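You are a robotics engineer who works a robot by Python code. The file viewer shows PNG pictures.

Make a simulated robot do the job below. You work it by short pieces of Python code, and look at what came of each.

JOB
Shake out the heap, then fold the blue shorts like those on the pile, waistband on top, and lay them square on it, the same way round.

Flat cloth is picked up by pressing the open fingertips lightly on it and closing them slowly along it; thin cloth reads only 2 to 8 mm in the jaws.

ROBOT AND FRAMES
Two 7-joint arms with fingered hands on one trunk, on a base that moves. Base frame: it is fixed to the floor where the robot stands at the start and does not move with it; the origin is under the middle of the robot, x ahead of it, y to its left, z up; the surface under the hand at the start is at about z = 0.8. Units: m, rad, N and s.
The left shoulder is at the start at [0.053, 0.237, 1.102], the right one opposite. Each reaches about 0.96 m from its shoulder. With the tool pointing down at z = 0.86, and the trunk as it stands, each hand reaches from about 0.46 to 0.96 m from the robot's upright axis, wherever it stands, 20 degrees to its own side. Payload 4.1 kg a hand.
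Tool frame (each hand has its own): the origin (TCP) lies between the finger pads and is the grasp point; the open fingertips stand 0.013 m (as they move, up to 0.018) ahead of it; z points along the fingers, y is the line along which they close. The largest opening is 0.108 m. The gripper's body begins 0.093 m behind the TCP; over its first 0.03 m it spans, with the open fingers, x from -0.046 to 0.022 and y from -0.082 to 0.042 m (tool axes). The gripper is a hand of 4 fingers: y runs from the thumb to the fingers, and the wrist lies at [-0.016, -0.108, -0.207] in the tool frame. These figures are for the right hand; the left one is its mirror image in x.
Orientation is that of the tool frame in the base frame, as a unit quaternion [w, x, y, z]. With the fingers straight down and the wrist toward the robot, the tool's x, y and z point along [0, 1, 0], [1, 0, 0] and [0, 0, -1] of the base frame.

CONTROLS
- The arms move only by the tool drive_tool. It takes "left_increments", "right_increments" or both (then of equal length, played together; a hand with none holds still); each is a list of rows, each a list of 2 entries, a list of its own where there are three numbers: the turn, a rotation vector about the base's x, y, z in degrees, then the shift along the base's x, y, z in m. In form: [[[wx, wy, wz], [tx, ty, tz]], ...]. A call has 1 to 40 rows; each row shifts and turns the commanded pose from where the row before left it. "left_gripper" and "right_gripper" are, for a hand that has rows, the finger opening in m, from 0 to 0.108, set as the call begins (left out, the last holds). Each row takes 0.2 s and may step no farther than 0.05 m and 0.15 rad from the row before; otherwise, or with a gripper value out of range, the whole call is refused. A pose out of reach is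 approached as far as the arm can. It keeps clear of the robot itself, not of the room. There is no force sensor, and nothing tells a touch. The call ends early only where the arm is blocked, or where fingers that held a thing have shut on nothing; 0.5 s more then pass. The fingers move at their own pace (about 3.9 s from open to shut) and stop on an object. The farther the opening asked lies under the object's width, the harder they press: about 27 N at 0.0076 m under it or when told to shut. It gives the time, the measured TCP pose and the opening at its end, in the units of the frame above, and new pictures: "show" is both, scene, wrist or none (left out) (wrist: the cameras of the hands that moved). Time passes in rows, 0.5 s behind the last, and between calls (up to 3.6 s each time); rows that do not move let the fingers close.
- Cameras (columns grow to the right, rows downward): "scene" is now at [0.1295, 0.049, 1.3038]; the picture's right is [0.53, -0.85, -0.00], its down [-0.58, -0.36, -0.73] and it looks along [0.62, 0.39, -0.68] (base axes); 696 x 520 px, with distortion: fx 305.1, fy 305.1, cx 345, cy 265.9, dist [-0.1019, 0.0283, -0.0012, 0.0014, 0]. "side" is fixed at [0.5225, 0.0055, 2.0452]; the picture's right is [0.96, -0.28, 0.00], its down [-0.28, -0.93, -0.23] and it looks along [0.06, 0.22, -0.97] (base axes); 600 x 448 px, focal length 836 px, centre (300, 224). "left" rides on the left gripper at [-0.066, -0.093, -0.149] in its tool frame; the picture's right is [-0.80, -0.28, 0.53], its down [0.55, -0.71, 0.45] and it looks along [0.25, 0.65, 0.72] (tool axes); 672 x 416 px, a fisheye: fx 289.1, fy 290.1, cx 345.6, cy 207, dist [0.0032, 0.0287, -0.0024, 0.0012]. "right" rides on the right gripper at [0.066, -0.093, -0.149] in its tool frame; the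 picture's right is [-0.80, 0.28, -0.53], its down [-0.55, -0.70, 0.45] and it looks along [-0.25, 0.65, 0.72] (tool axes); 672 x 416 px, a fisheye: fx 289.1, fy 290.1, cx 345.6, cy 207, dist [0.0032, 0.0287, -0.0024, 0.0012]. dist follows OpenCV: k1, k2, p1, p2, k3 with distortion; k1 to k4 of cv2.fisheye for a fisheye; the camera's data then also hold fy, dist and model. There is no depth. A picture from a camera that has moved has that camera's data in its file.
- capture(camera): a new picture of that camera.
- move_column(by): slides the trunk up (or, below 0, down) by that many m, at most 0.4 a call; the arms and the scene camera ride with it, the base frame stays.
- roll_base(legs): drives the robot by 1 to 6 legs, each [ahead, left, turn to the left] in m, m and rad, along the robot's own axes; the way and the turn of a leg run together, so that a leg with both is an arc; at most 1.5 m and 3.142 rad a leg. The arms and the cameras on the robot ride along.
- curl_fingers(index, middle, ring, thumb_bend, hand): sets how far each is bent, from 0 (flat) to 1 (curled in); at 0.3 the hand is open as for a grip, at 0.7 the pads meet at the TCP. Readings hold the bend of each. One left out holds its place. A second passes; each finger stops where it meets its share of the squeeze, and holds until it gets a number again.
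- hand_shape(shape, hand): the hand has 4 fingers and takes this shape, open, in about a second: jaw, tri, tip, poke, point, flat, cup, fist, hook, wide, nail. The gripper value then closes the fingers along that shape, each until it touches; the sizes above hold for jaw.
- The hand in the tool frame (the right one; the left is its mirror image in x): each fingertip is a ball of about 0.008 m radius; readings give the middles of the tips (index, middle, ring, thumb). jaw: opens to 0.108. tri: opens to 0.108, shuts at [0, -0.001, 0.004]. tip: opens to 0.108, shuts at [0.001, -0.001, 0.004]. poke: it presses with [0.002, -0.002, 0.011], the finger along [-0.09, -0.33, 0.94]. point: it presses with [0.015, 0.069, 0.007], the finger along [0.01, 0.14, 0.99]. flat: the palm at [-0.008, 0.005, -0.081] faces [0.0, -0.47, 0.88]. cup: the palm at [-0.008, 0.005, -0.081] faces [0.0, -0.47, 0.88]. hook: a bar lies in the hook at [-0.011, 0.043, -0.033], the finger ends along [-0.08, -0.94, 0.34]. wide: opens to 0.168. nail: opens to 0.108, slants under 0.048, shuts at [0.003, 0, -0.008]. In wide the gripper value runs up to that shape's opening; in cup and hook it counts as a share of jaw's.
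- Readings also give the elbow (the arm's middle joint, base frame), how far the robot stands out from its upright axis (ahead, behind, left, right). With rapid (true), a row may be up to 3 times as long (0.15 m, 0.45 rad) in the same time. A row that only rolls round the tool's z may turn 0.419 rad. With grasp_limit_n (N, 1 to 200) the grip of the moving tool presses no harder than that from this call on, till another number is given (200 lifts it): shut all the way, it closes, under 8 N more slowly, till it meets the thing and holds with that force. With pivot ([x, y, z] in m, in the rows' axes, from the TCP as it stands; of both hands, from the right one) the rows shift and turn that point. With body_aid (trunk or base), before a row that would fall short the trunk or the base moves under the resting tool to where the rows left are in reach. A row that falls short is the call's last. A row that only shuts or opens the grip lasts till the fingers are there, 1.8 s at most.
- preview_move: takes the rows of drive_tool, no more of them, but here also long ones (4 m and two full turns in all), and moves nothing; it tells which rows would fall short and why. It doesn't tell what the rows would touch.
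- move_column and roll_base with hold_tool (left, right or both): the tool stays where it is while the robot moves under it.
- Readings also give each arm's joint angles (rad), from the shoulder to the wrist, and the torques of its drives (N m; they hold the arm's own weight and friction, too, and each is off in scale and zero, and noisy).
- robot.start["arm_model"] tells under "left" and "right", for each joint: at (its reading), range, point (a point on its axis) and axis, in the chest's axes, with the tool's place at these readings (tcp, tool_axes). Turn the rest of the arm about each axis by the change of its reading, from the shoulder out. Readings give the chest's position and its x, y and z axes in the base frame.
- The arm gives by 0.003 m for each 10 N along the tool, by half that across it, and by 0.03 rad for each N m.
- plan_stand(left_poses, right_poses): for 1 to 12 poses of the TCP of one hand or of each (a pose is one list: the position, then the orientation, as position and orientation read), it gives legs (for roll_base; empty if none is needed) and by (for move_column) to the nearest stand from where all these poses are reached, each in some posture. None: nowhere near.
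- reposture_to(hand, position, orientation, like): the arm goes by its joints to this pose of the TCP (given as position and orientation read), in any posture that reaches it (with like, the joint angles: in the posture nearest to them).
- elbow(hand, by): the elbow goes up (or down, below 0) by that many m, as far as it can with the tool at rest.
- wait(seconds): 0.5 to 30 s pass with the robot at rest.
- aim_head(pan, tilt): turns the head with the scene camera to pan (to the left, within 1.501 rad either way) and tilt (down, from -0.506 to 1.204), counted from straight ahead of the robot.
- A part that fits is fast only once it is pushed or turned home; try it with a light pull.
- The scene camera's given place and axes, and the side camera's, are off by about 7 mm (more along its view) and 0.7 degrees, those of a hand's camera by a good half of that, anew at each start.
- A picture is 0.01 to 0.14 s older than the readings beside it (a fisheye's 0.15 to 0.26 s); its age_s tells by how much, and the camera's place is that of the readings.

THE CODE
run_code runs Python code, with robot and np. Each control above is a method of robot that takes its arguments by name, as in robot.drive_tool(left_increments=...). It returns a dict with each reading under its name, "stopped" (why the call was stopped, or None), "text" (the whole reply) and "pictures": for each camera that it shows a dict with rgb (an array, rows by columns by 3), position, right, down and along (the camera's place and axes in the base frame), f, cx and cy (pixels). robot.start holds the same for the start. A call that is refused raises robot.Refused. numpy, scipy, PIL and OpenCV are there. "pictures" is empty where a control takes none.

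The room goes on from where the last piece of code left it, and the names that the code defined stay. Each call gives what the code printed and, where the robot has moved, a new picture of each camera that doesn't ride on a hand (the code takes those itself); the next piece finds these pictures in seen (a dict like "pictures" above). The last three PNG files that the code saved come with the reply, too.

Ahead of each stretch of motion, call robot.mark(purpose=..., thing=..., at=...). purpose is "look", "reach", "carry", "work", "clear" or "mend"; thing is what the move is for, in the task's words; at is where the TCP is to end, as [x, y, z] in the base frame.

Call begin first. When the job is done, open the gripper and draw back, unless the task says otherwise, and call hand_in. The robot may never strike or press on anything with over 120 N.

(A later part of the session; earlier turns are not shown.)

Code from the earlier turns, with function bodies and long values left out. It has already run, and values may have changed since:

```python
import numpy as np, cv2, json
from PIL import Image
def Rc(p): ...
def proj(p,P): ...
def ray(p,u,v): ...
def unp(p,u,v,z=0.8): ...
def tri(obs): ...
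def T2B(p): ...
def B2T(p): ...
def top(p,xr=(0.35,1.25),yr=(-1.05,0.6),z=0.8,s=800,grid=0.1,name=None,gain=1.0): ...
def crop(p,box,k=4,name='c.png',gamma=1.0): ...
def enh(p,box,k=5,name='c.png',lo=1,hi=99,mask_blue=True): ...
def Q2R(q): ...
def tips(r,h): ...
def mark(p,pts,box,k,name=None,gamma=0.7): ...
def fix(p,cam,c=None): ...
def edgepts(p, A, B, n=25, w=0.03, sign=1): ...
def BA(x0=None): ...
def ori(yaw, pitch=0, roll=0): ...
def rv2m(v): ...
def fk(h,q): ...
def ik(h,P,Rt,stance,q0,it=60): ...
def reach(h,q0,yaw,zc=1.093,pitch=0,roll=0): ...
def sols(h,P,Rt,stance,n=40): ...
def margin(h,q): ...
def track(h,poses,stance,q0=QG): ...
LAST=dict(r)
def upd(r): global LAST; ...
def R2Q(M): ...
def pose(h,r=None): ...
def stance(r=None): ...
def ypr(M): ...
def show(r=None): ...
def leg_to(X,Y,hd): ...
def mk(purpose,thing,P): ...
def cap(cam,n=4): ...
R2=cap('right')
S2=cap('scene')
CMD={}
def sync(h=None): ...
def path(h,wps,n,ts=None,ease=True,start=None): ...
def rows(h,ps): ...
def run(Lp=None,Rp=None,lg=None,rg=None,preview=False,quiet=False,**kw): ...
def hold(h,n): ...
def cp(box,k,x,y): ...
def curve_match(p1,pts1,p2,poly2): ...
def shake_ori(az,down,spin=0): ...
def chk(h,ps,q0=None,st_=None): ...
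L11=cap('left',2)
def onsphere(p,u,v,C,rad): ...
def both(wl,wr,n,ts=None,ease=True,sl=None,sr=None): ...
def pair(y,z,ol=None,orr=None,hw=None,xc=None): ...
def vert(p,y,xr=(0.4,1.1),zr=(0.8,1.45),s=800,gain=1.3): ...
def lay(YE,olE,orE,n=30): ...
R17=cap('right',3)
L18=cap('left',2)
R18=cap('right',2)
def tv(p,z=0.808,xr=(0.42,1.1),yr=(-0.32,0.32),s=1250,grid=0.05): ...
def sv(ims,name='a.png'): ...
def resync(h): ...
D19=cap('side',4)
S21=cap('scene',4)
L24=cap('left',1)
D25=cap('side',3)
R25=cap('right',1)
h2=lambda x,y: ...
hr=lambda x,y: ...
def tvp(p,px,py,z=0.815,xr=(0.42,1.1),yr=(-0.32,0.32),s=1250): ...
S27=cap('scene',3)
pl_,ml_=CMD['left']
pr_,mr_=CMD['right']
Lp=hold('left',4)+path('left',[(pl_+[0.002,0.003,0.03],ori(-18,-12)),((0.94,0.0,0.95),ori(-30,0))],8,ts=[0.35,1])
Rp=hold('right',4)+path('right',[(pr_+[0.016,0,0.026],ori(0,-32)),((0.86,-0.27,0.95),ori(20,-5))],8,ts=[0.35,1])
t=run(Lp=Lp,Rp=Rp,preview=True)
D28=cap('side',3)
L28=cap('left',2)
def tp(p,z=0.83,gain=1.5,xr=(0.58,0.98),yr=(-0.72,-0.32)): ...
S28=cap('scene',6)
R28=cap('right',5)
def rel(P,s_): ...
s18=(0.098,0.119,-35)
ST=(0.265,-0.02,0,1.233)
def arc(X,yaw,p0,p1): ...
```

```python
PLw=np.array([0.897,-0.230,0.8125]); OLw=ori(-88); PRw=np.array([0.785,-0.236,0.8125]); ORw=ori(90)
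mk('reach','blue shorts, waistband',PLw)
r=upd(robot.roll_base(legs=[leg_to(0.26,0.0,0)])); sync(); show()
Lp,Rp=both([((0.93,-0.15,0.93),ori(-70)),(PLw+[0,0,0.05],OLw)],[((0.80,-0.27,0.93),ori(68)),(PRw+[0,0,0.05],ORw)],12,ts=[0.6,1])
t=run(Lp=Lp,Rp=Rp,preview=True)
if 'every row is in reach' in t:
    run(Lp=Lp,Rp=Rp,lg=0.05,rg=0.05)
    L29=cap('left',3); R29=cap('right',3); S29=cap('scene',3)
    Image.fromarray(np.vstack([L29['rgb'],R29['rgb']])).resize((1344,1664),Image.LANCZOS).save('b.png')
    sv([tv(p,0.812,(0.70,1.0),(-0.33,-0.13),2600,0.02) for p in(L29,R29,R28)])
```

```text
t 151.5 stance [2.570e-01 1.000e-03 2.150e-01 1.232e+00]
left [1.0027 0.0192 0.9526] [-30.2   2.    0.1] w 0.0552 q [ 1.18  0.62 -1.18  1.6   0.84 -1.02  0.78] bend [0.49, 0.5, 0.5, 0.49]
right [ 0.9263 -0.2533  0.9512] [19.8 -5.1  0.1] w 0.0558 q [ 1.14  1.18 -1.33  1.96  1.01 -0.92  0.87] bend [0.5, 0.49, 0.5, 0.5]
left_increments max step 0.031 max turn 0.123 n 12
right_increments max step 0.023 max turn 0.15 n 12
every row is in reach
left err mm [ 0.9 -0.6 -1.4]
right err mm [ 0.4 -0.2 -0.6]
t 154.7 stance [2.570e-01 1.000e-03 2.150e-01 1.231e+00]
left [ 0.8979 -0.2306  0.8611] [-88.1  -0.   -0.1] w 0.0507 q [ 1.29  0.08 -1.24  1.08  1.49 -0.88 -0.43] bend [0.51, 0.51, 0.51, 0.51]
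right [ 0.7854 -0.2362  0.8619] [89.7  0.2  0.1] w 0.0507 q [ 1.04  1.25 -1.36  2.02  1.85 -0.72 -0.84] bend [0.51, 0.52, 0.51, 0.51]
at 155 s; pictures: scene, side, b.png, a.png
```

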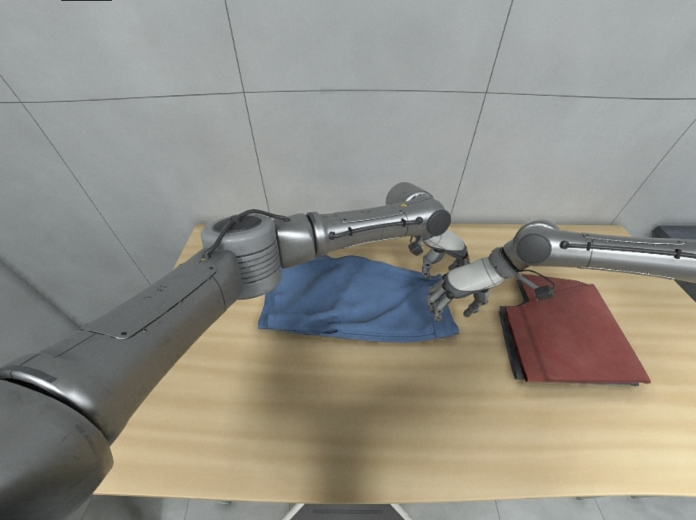

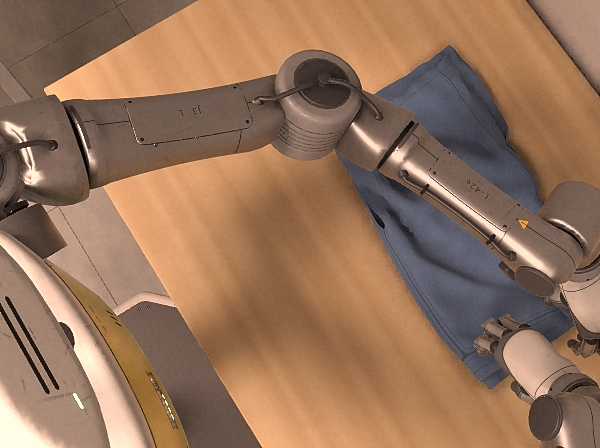

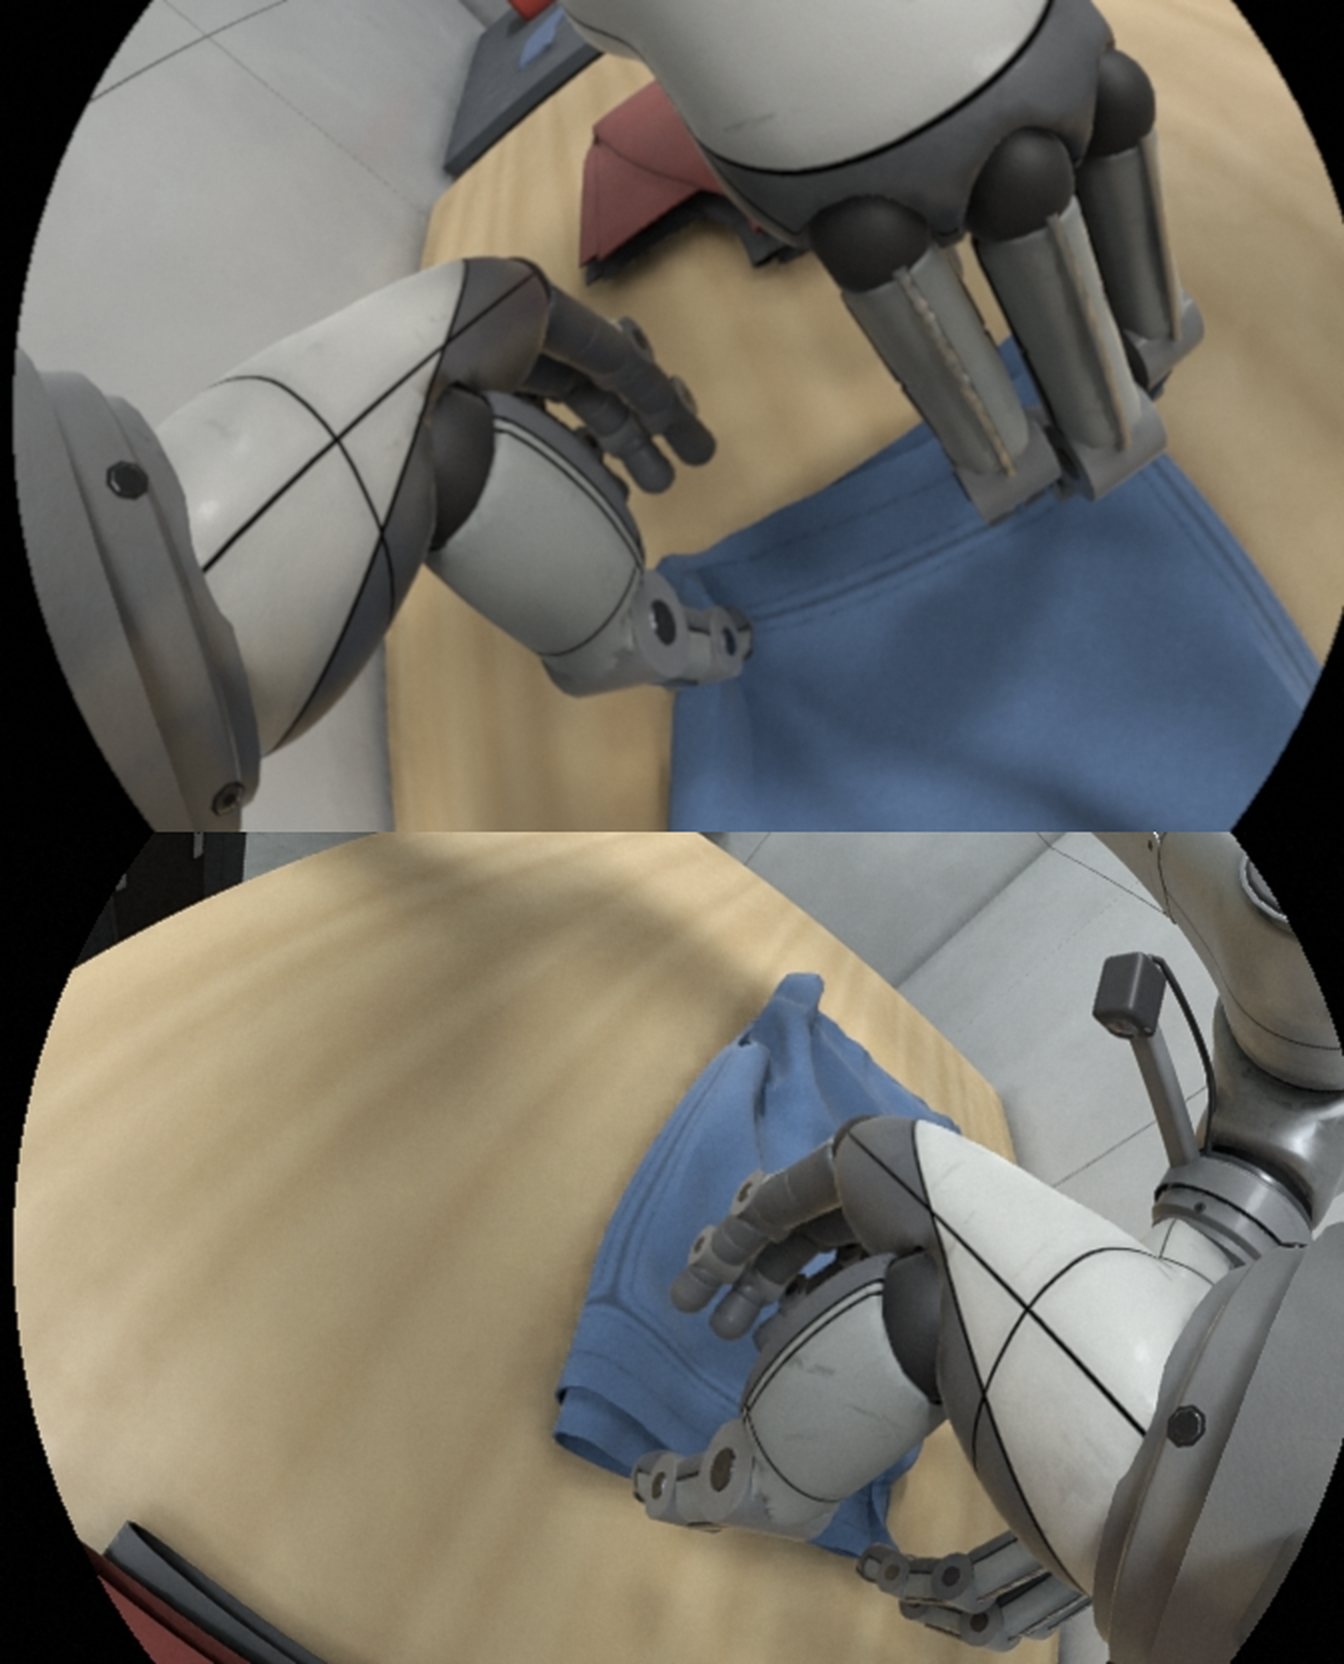

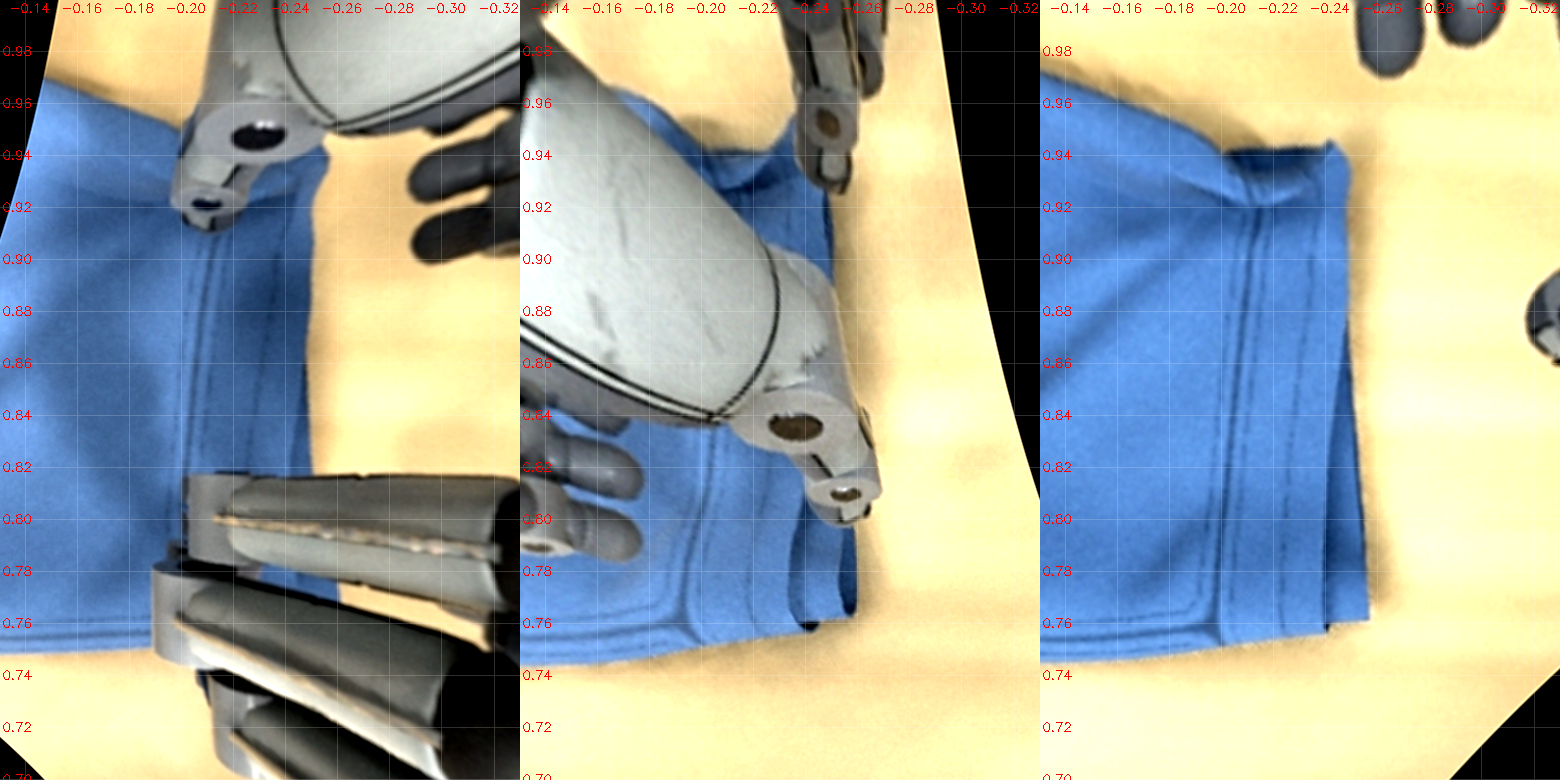

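```python
resync('left'); resync('right')
PLw=np.array([0.898,-0.231,0.812]); PRw=np.array([0.784,-0.237,0.812])
Lp,Rp=both([(PLw+[0,0,0.014],OLw),(PLw,OLw)],[(PRw+[0,0,0.014],ORw),(PRw,ORw)],5)
run(Lp=Lp,Rp=Rp)
La=cap('left',1); Ra=cap('right',1)
run(Lp=hold('left',8),Rp=hold('right',8),lg=0.0,rg=0.0,quiet=True); print(LAST['left_fingertips'],LAST['right_fingertips'],LAST['left_gripper_width'],LAST['right_gripper_width'])
mk('work','blue shorts: fold the waistband over the legs',(0.9,0.268,0.838))
Lp,Rp=both([(PLw+[0,0.003,0.025],OLw),(PLw+[-0.001,0.02,0.075],ori(-88,4))],[(PRw+[0,0.003,0.025],ORw),(PRw+[-0.001,0.02,0.075],ori(90,-3))],5,ts=[0.4,1])
run(Lp=Lp,Rp=Rp)
L30=cap('left',2); R30=cap('right',2); S30=cap('scene',3)
Image.fromarray(np.vstack([np.hstack([crop(La,(270,170,470,390),4,None,0.8),crop(Ra,(240,170,440,390),4,None,0.8)]),np.hstack([crop(L30,(270,196,470,416),4,None,0.8),crop(R30,(240,196,440,416),4,None,0.8)])])).save('a.png')
enh(S30,(370,220,510,360),7,'b.png')
```

```text
left err mm [-0.7  0.2  3.2]
right err mm [-0.1  0.7  4.2]
t 156.3 stance [2.570e-01 1.000e-03 2.150e-01 1.232e+00]
left [ 0.8973 -0.2308  0.8152] [-88.2  -0.2   0.1] w 0.051 q [ 1.24  0.01 -1.25  0.95  1.5  -0.84 -0.53] bend [0.51, 0.51, 0.51, 0.51]
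right [ 0.7839 -0.2363  0.8162] [89.8  0.6 -0.2] w 0.0507 q [ 0.99  1.2  -1.41  1.95  1.82 -0.66 -0.9 ] bend [0.52, 0.52, 0.51, 0.51]
[[-0.0085, -0.002, 0.003], [0.013, -0.0012, 0.0034], [0.0276, 0.0005, -0.0007], [0.0005, -0.019, 0.0021]] [[0.0086, 0.0211, 0.0032], [-0.0094, 0.0211, 0.0029], [-0.0265, 0.0189, 0.0001], [0.0044, 0.0068, -0.0007]] 0.0012 0.0129
left err mm [-0.6  0.7  0.7]
right err mm [0.  0.7 0.8]
t 162.6 stance [2.570e-01 1.000e-03 2.150e-01 1.232e+00]
left [ 0.8964 -0.2103  0.8877] [-88.1   3.8  -0. ] w 0.0 q [ 1.27  0.19 -1.22  1.24  1.48 -0.86 -0.38] bend [0.71, 0.72, 0.72, 0.61]
right [ 0.783  -0.2163  0.8878] [89.8 -3.  -0. ] w 0.0126 q [ 1.12  1.25 -1.39  2.09  1.74 -0.75 -0.66] bend [0.6, 0.62, 0.62, 0.71]
at 163 s; pictures: scene, side, a.png, b.png
```

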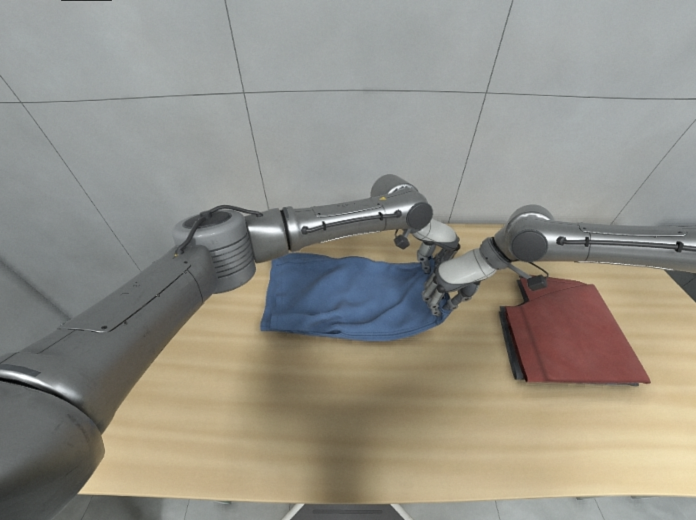

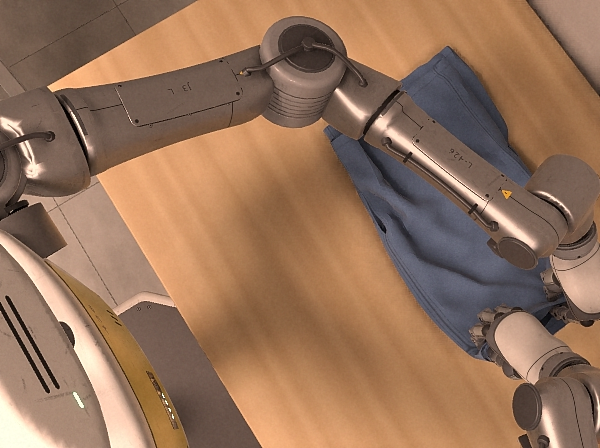

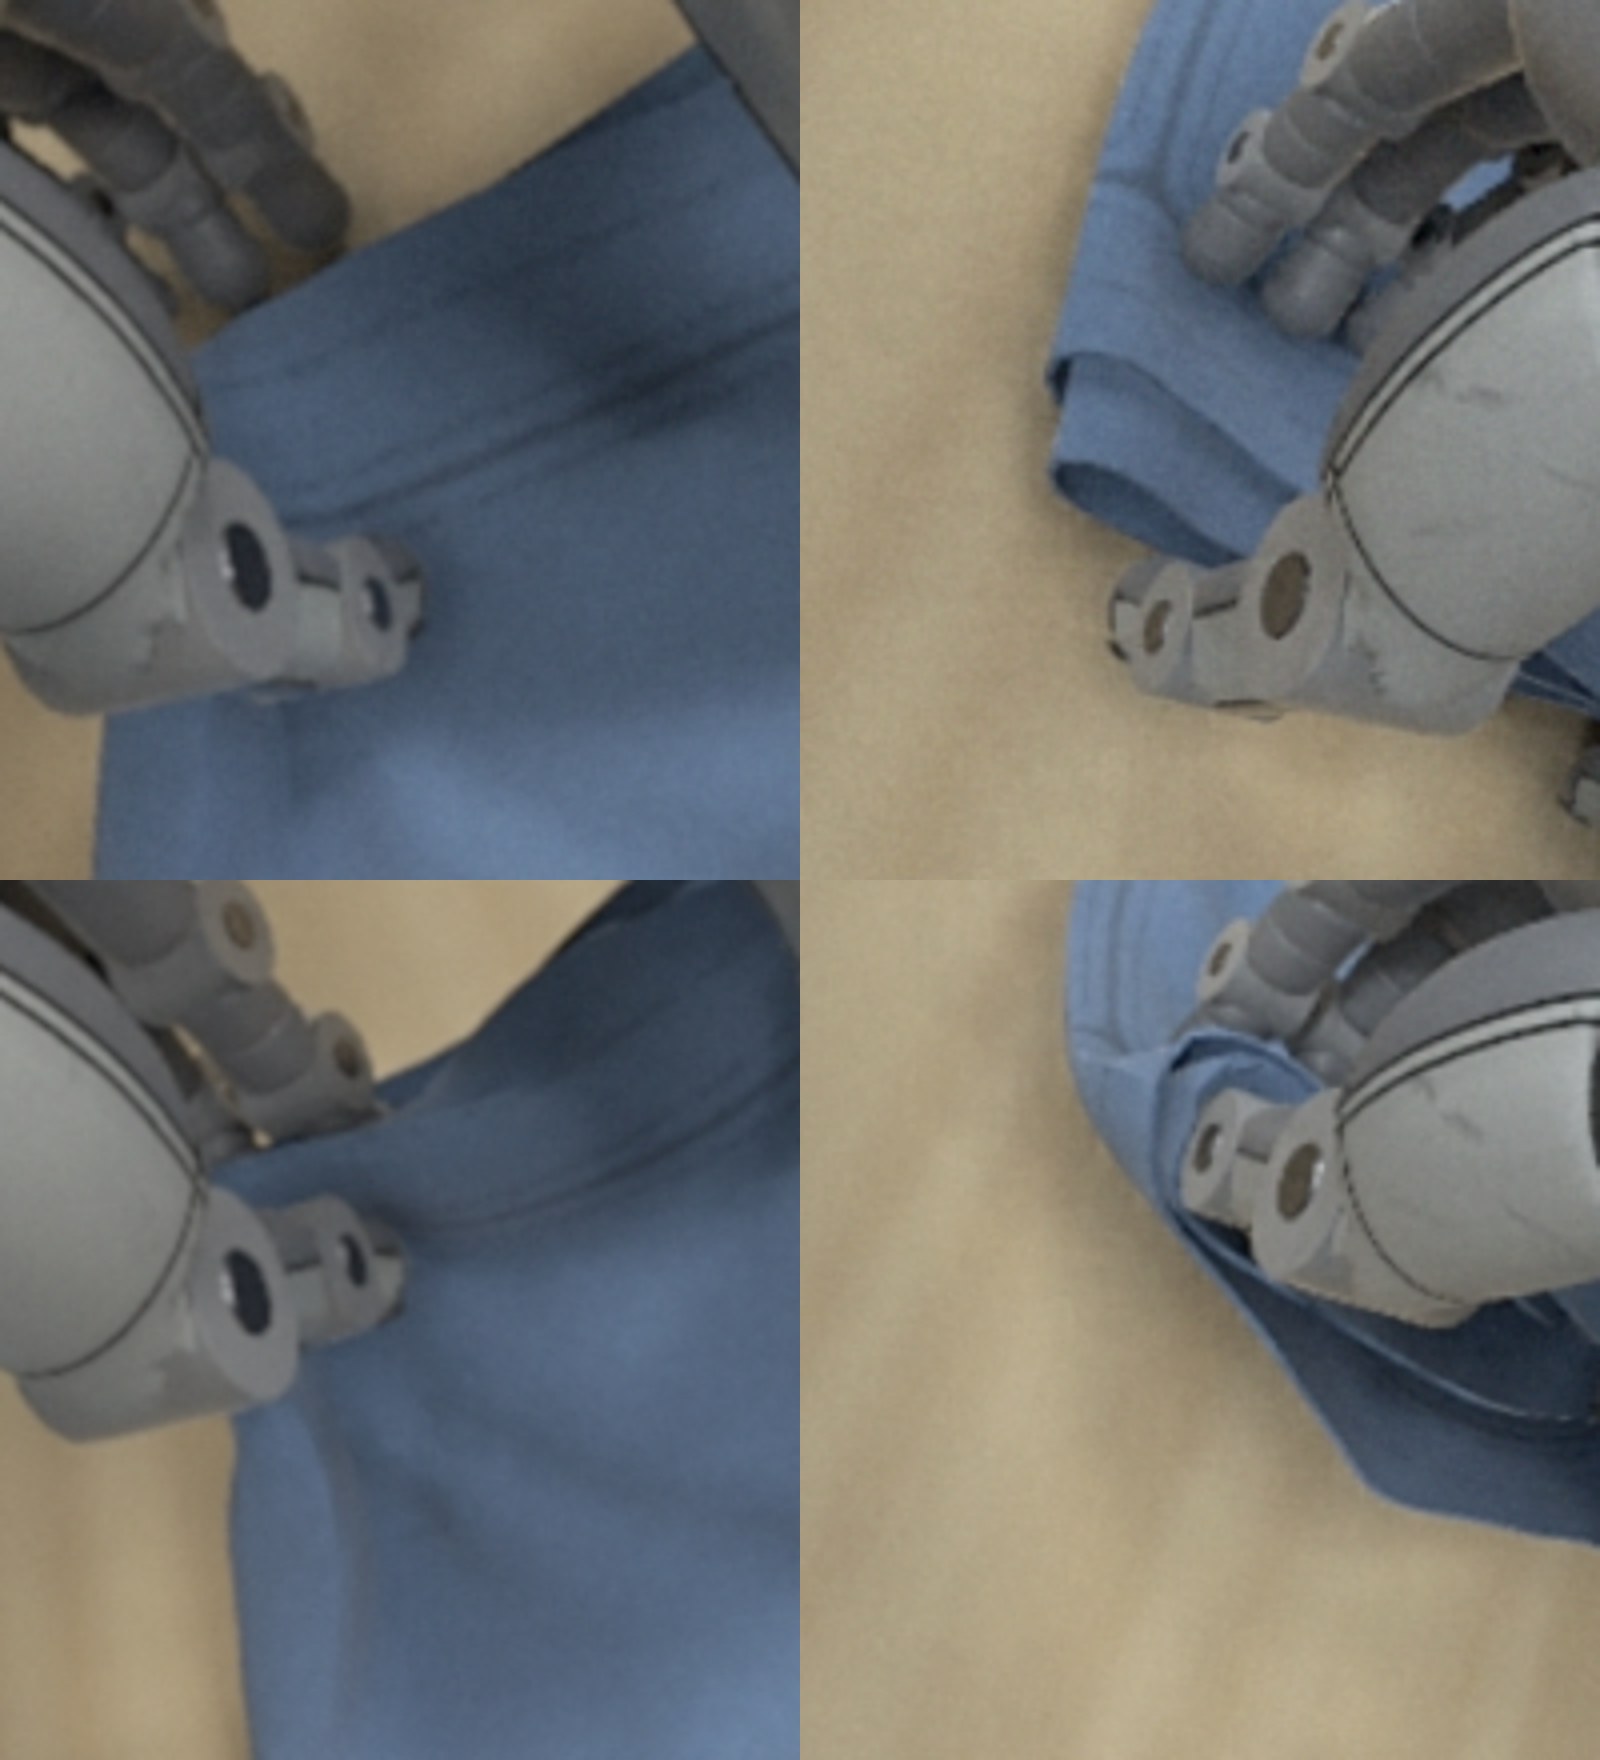

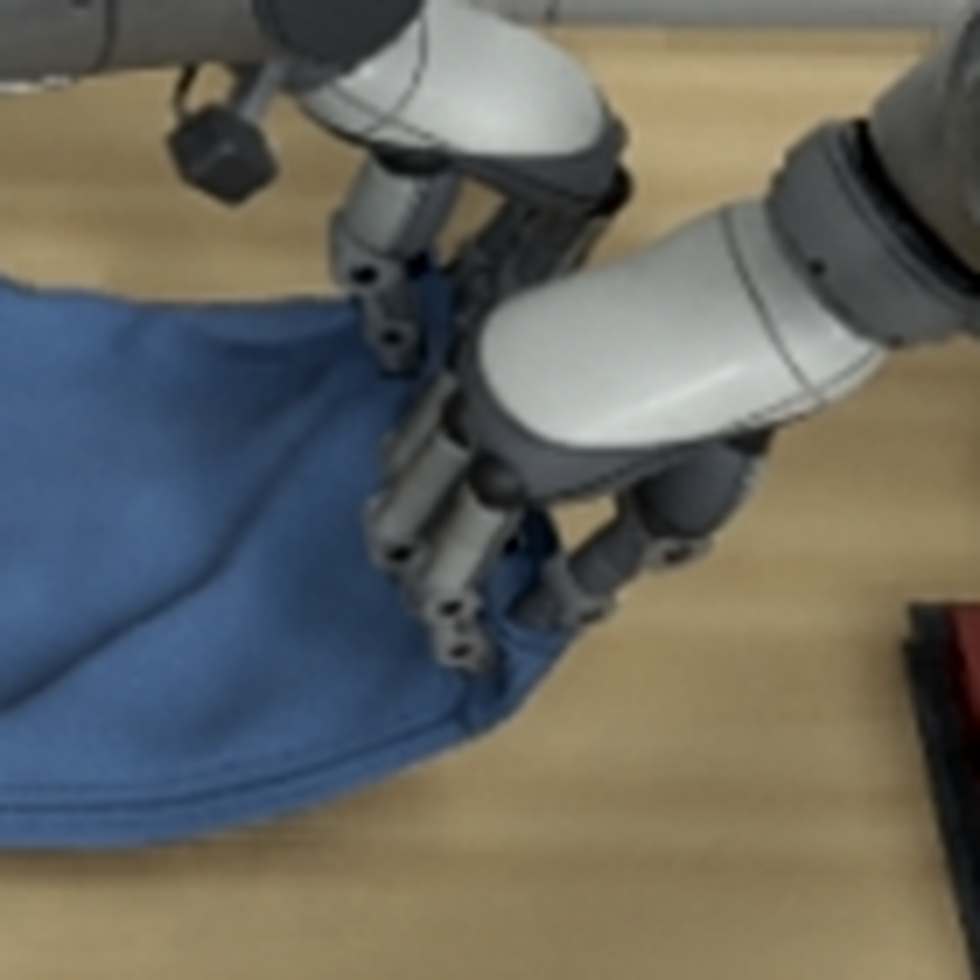

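```python
R30=cap('right',4); L30=cap('left',4)
Image.fromarray(np.vstack([crop(R30,(0,0,672,416),2,None,0.75),crop(L30,(0,0,672,416),2,None,0.75)])).save('a.png')
crop(R30,(290,250,560,416),6,'b.png',0.65)
print(proj(R30,tips(LAST,'left')))
```

```text
[[446.51933231 324.13085392]
 [460.22507032 332.35441608]
 [473.51788151 337.30750121]
 [454.62284708 310.20987181]]
at 163 s; pictures: a.png, b.png
```

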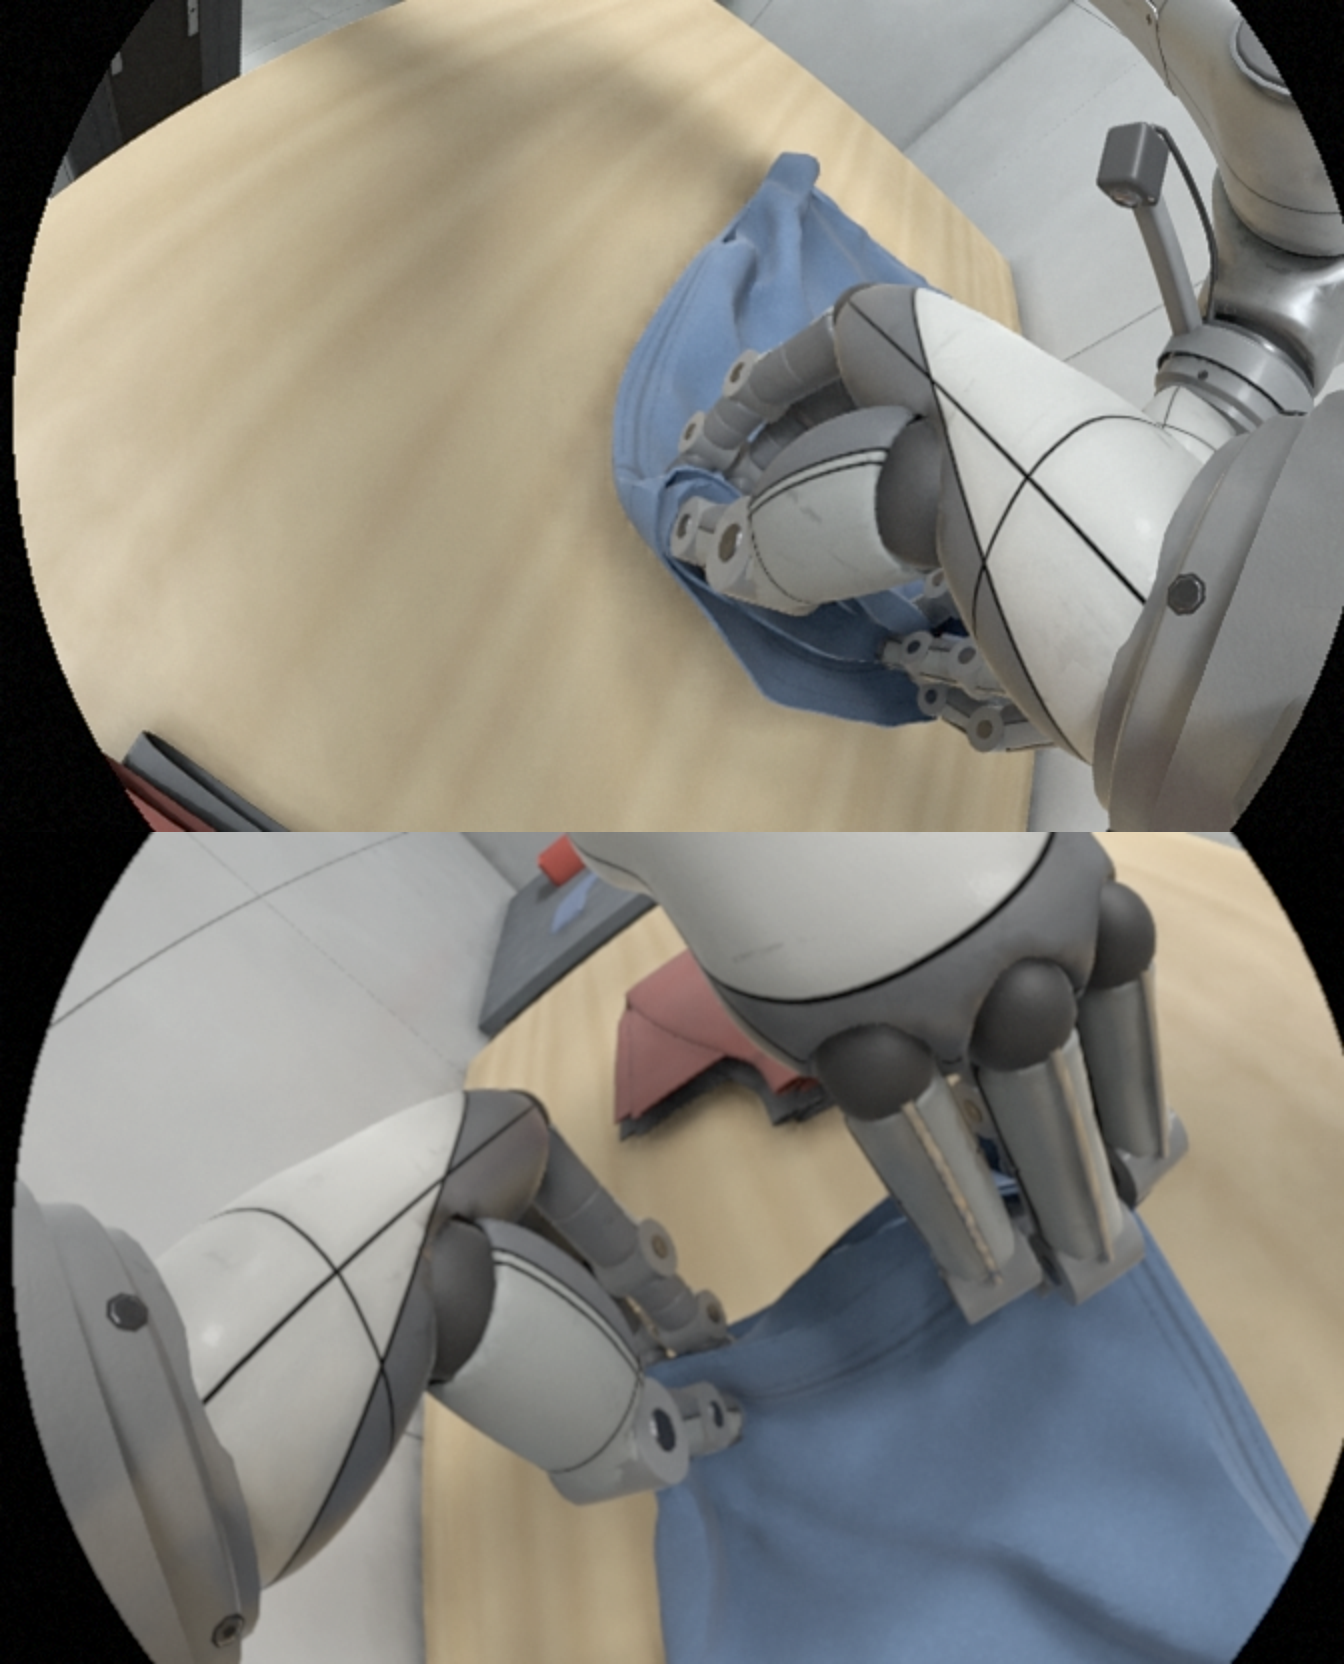

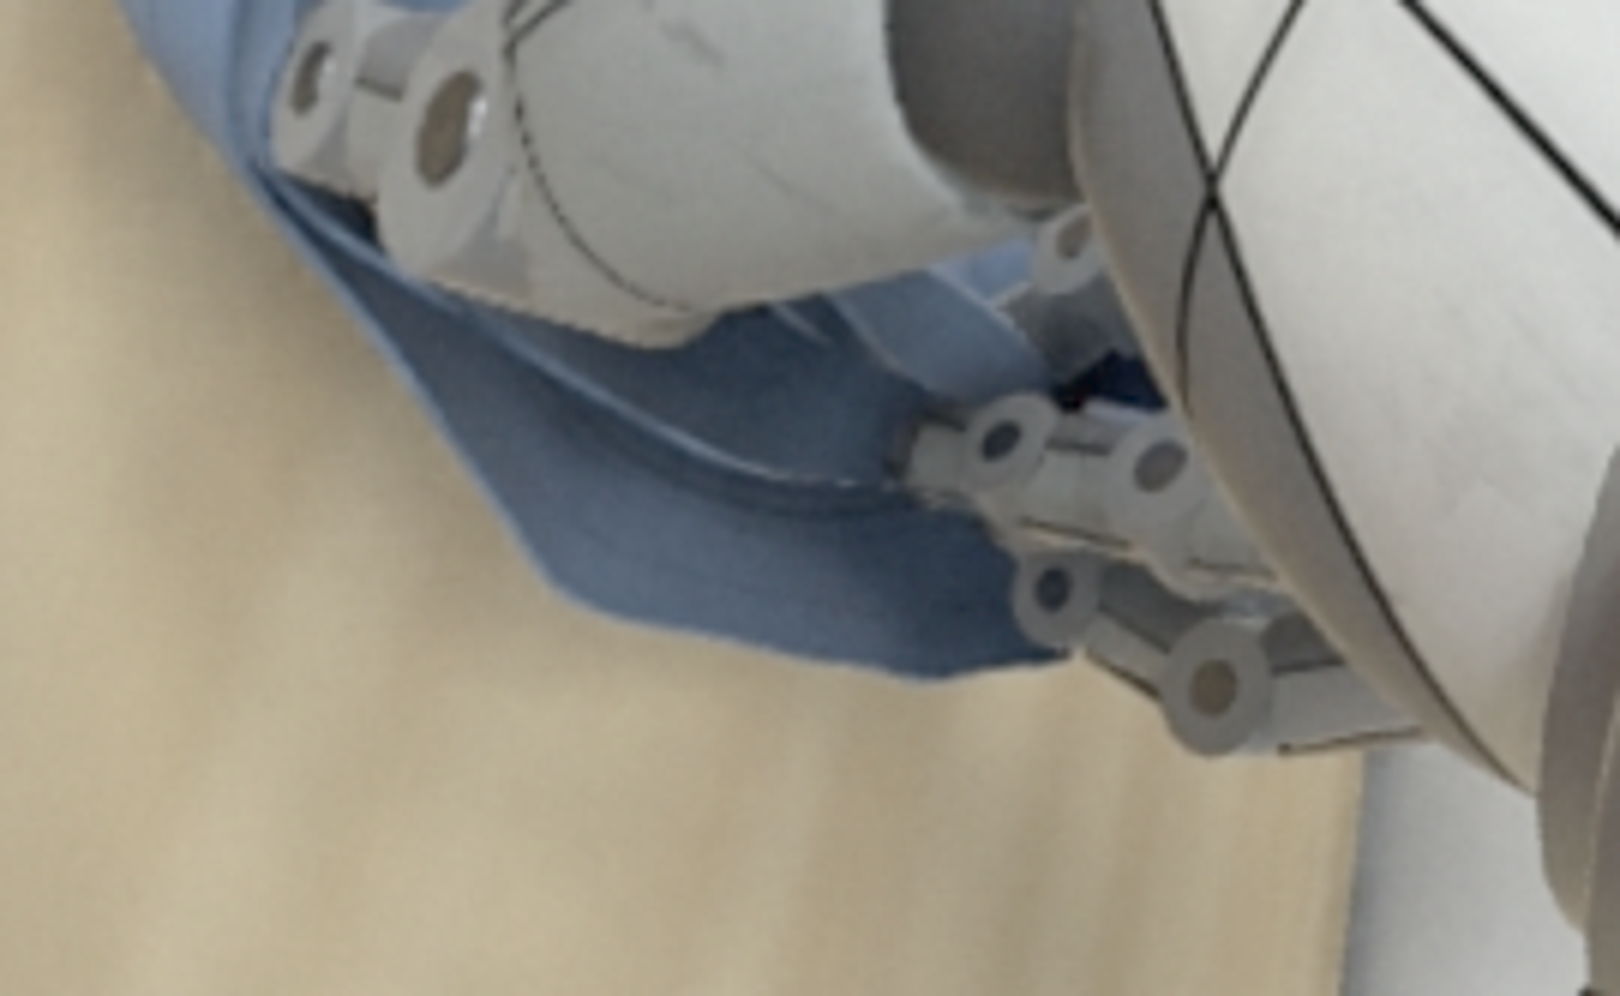

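```python
def wp(y,z,dx,pl,pr): return ((0.897+dx,y,z),ori(-88,pl)),((0.783+dx,y-0.004,z),ori(90,pr))
W1=[wp(-0.125,0.972,-0.004,10,-6),wp(0.02,1.022,-0.008,18,-12)]
W2=[wp(0.155,0.96,-0.011,28,-20),wp(0.225,0.878,-0.013,35,-25),wp(0.248,0.842,-0.013,38,-26)]
Lp,Rp=both([w[0] for w in W1],[w[1] for w in W1],10)
Lp2,Rp2=both([w[0] for w in W2],[w[1] for w in W2],13,sl=Lp[-1],sr=Rp[-1])
t=run(Lp=Lp+Lp2,Rp=Rp+Rp2,preview=True)
if 'every row is in reach' in t:
    run(Lp=Lp,Rp=Rp)
    L31=cap('left',2); R31=cap('right',2); S31=cap('scene',3)
    Image.fromarray(np.vstack([crop(R31,(0,0,672,416),2,None,0.8),crop(L31,(0,0,672,416),2,None,0.8)])).save('a.png'); enh(S31,(240,160,440,360),5,'b.png')
```

```text
left_increments max step 0.034 max turn 0.034 n 23
right_increments max step 0.034 max turn 0.027 n 23
every row is in reach
left err mm [-0.4  3.3  0.3]
right err mm [0.6 2.7 0.2]
t 165.2 stance [2.570e-01 1.000e-03 2.150e-01 1.232e+00]
left [0.8886 0.0233 1.0223] [-87.9  18.3  -0.1] w 0.0 q [ 1.09  0.82 -0.9   1.79  1.83 -0.92 -0.57] bend [0.71, 0.72, 0.72, 0.61]
right [0.7756 0.0187 1.0222] [ 90.1 -12.2   0.1] w 0.0126 q [ 1.54  0.78 -1.39  2.09  1.6  -1.    0.05] bend [0.6, 0.62, 0.62, 0.71]
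at 166 s; pictures: scene, side, a.png, b.png
```

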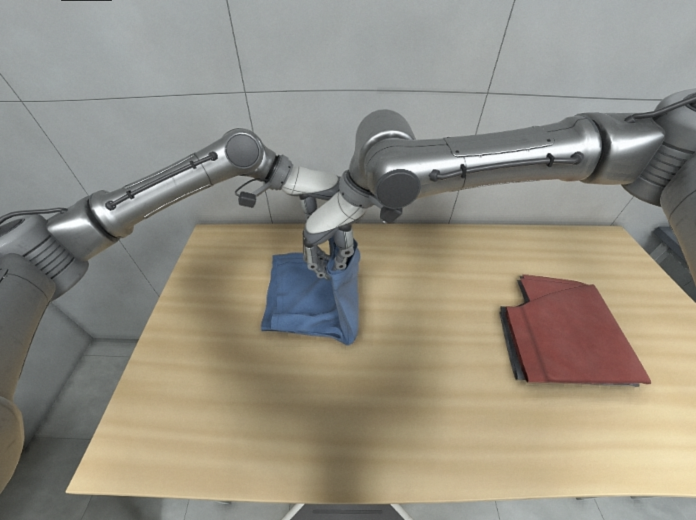

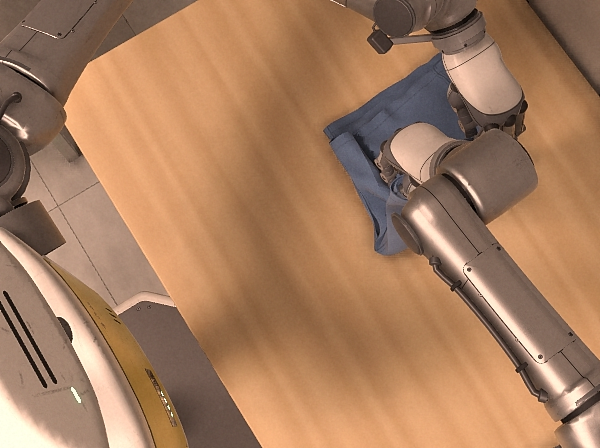

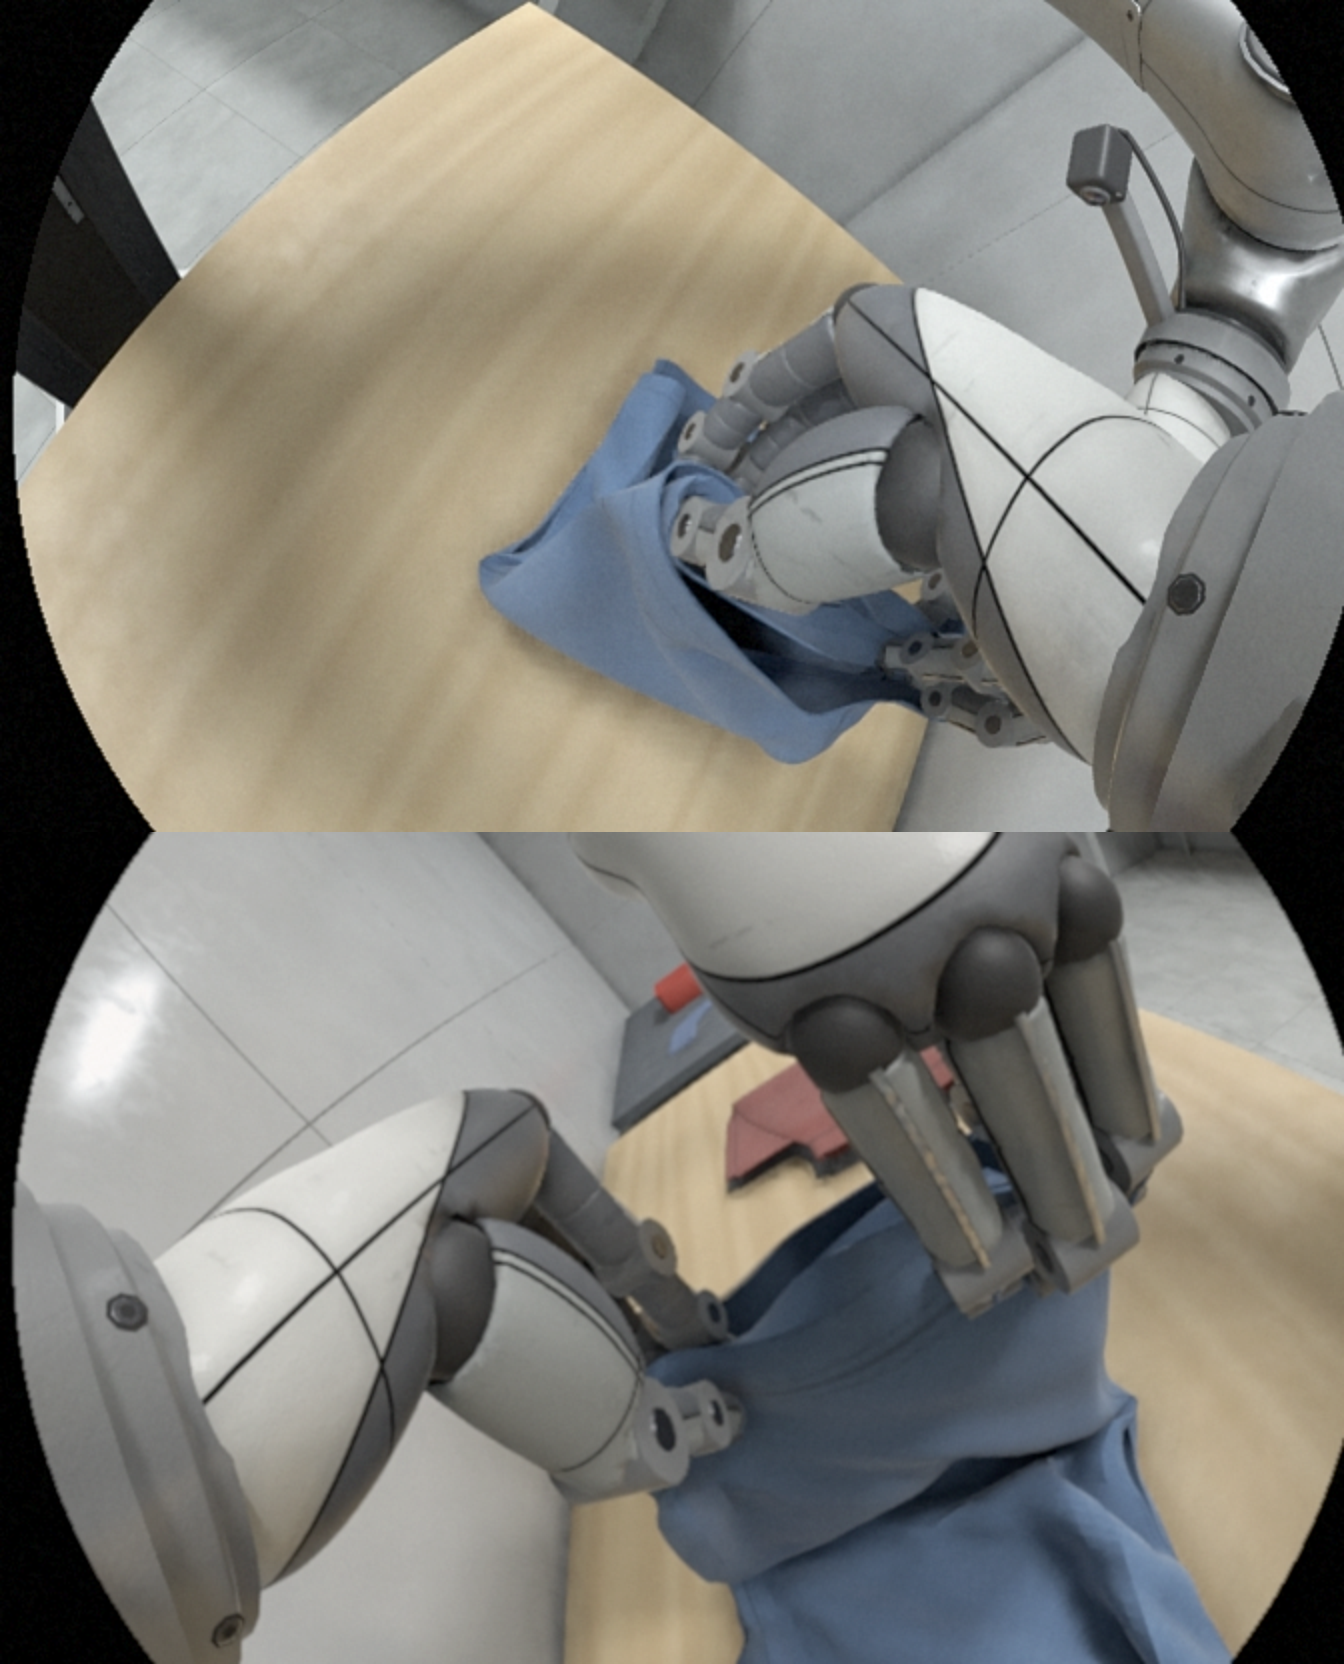

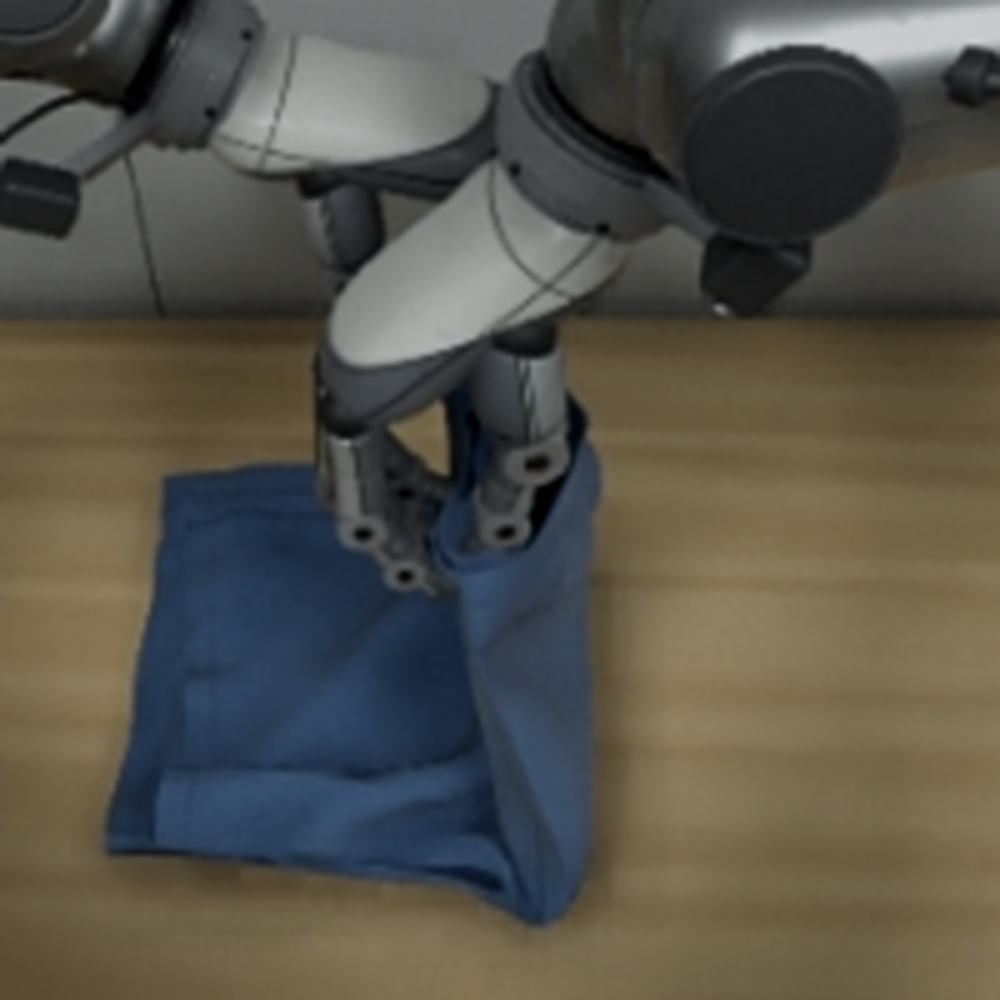

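```python
run(Lp=Lp2,Rp=Rp2)
L32=cap('left',2); R32=cap('right',2); S32=cap('scene',3); D32=cap('side',3)
Image.fromarray(np.vstack([crop(R32,(0,0,672,416),2,None,0.8),crop(L32,(0,0,672,416),2,None,0.8)])).save('b.png')
sv([tv(p,0.825,(0.66,1.1),(-0.06,0.38),1800,0.05) for p in(D32,S32)])
```

```text
left err mm [-1.2  2.8  0. ]
right err mm [ 0.1  2.7 -0.4]
t 168.9 stance [2.570e-01 1.000e-03 2.150e-01 1.231e+00]
left [0.8828 0.2508 0.842 ] [-88.   38.3  -0.1] w 0.0 q [ 0.62  0.82 -0.5   1.18  2.29 -1.34 -1.56] bend [0.71, 0.71, 0.72, 0.62]
right [0.7701 0.2467 0.8416] [ 90.  -26.    0.4] w 0.0117 q [ 1.52 -0.07 -1.6   1.23  1.52 -1.05  0.04] bend [0.6, 0.62, 0.62, 0.71]
at 169 s; pictures: scene, side, b.png, a.png
```

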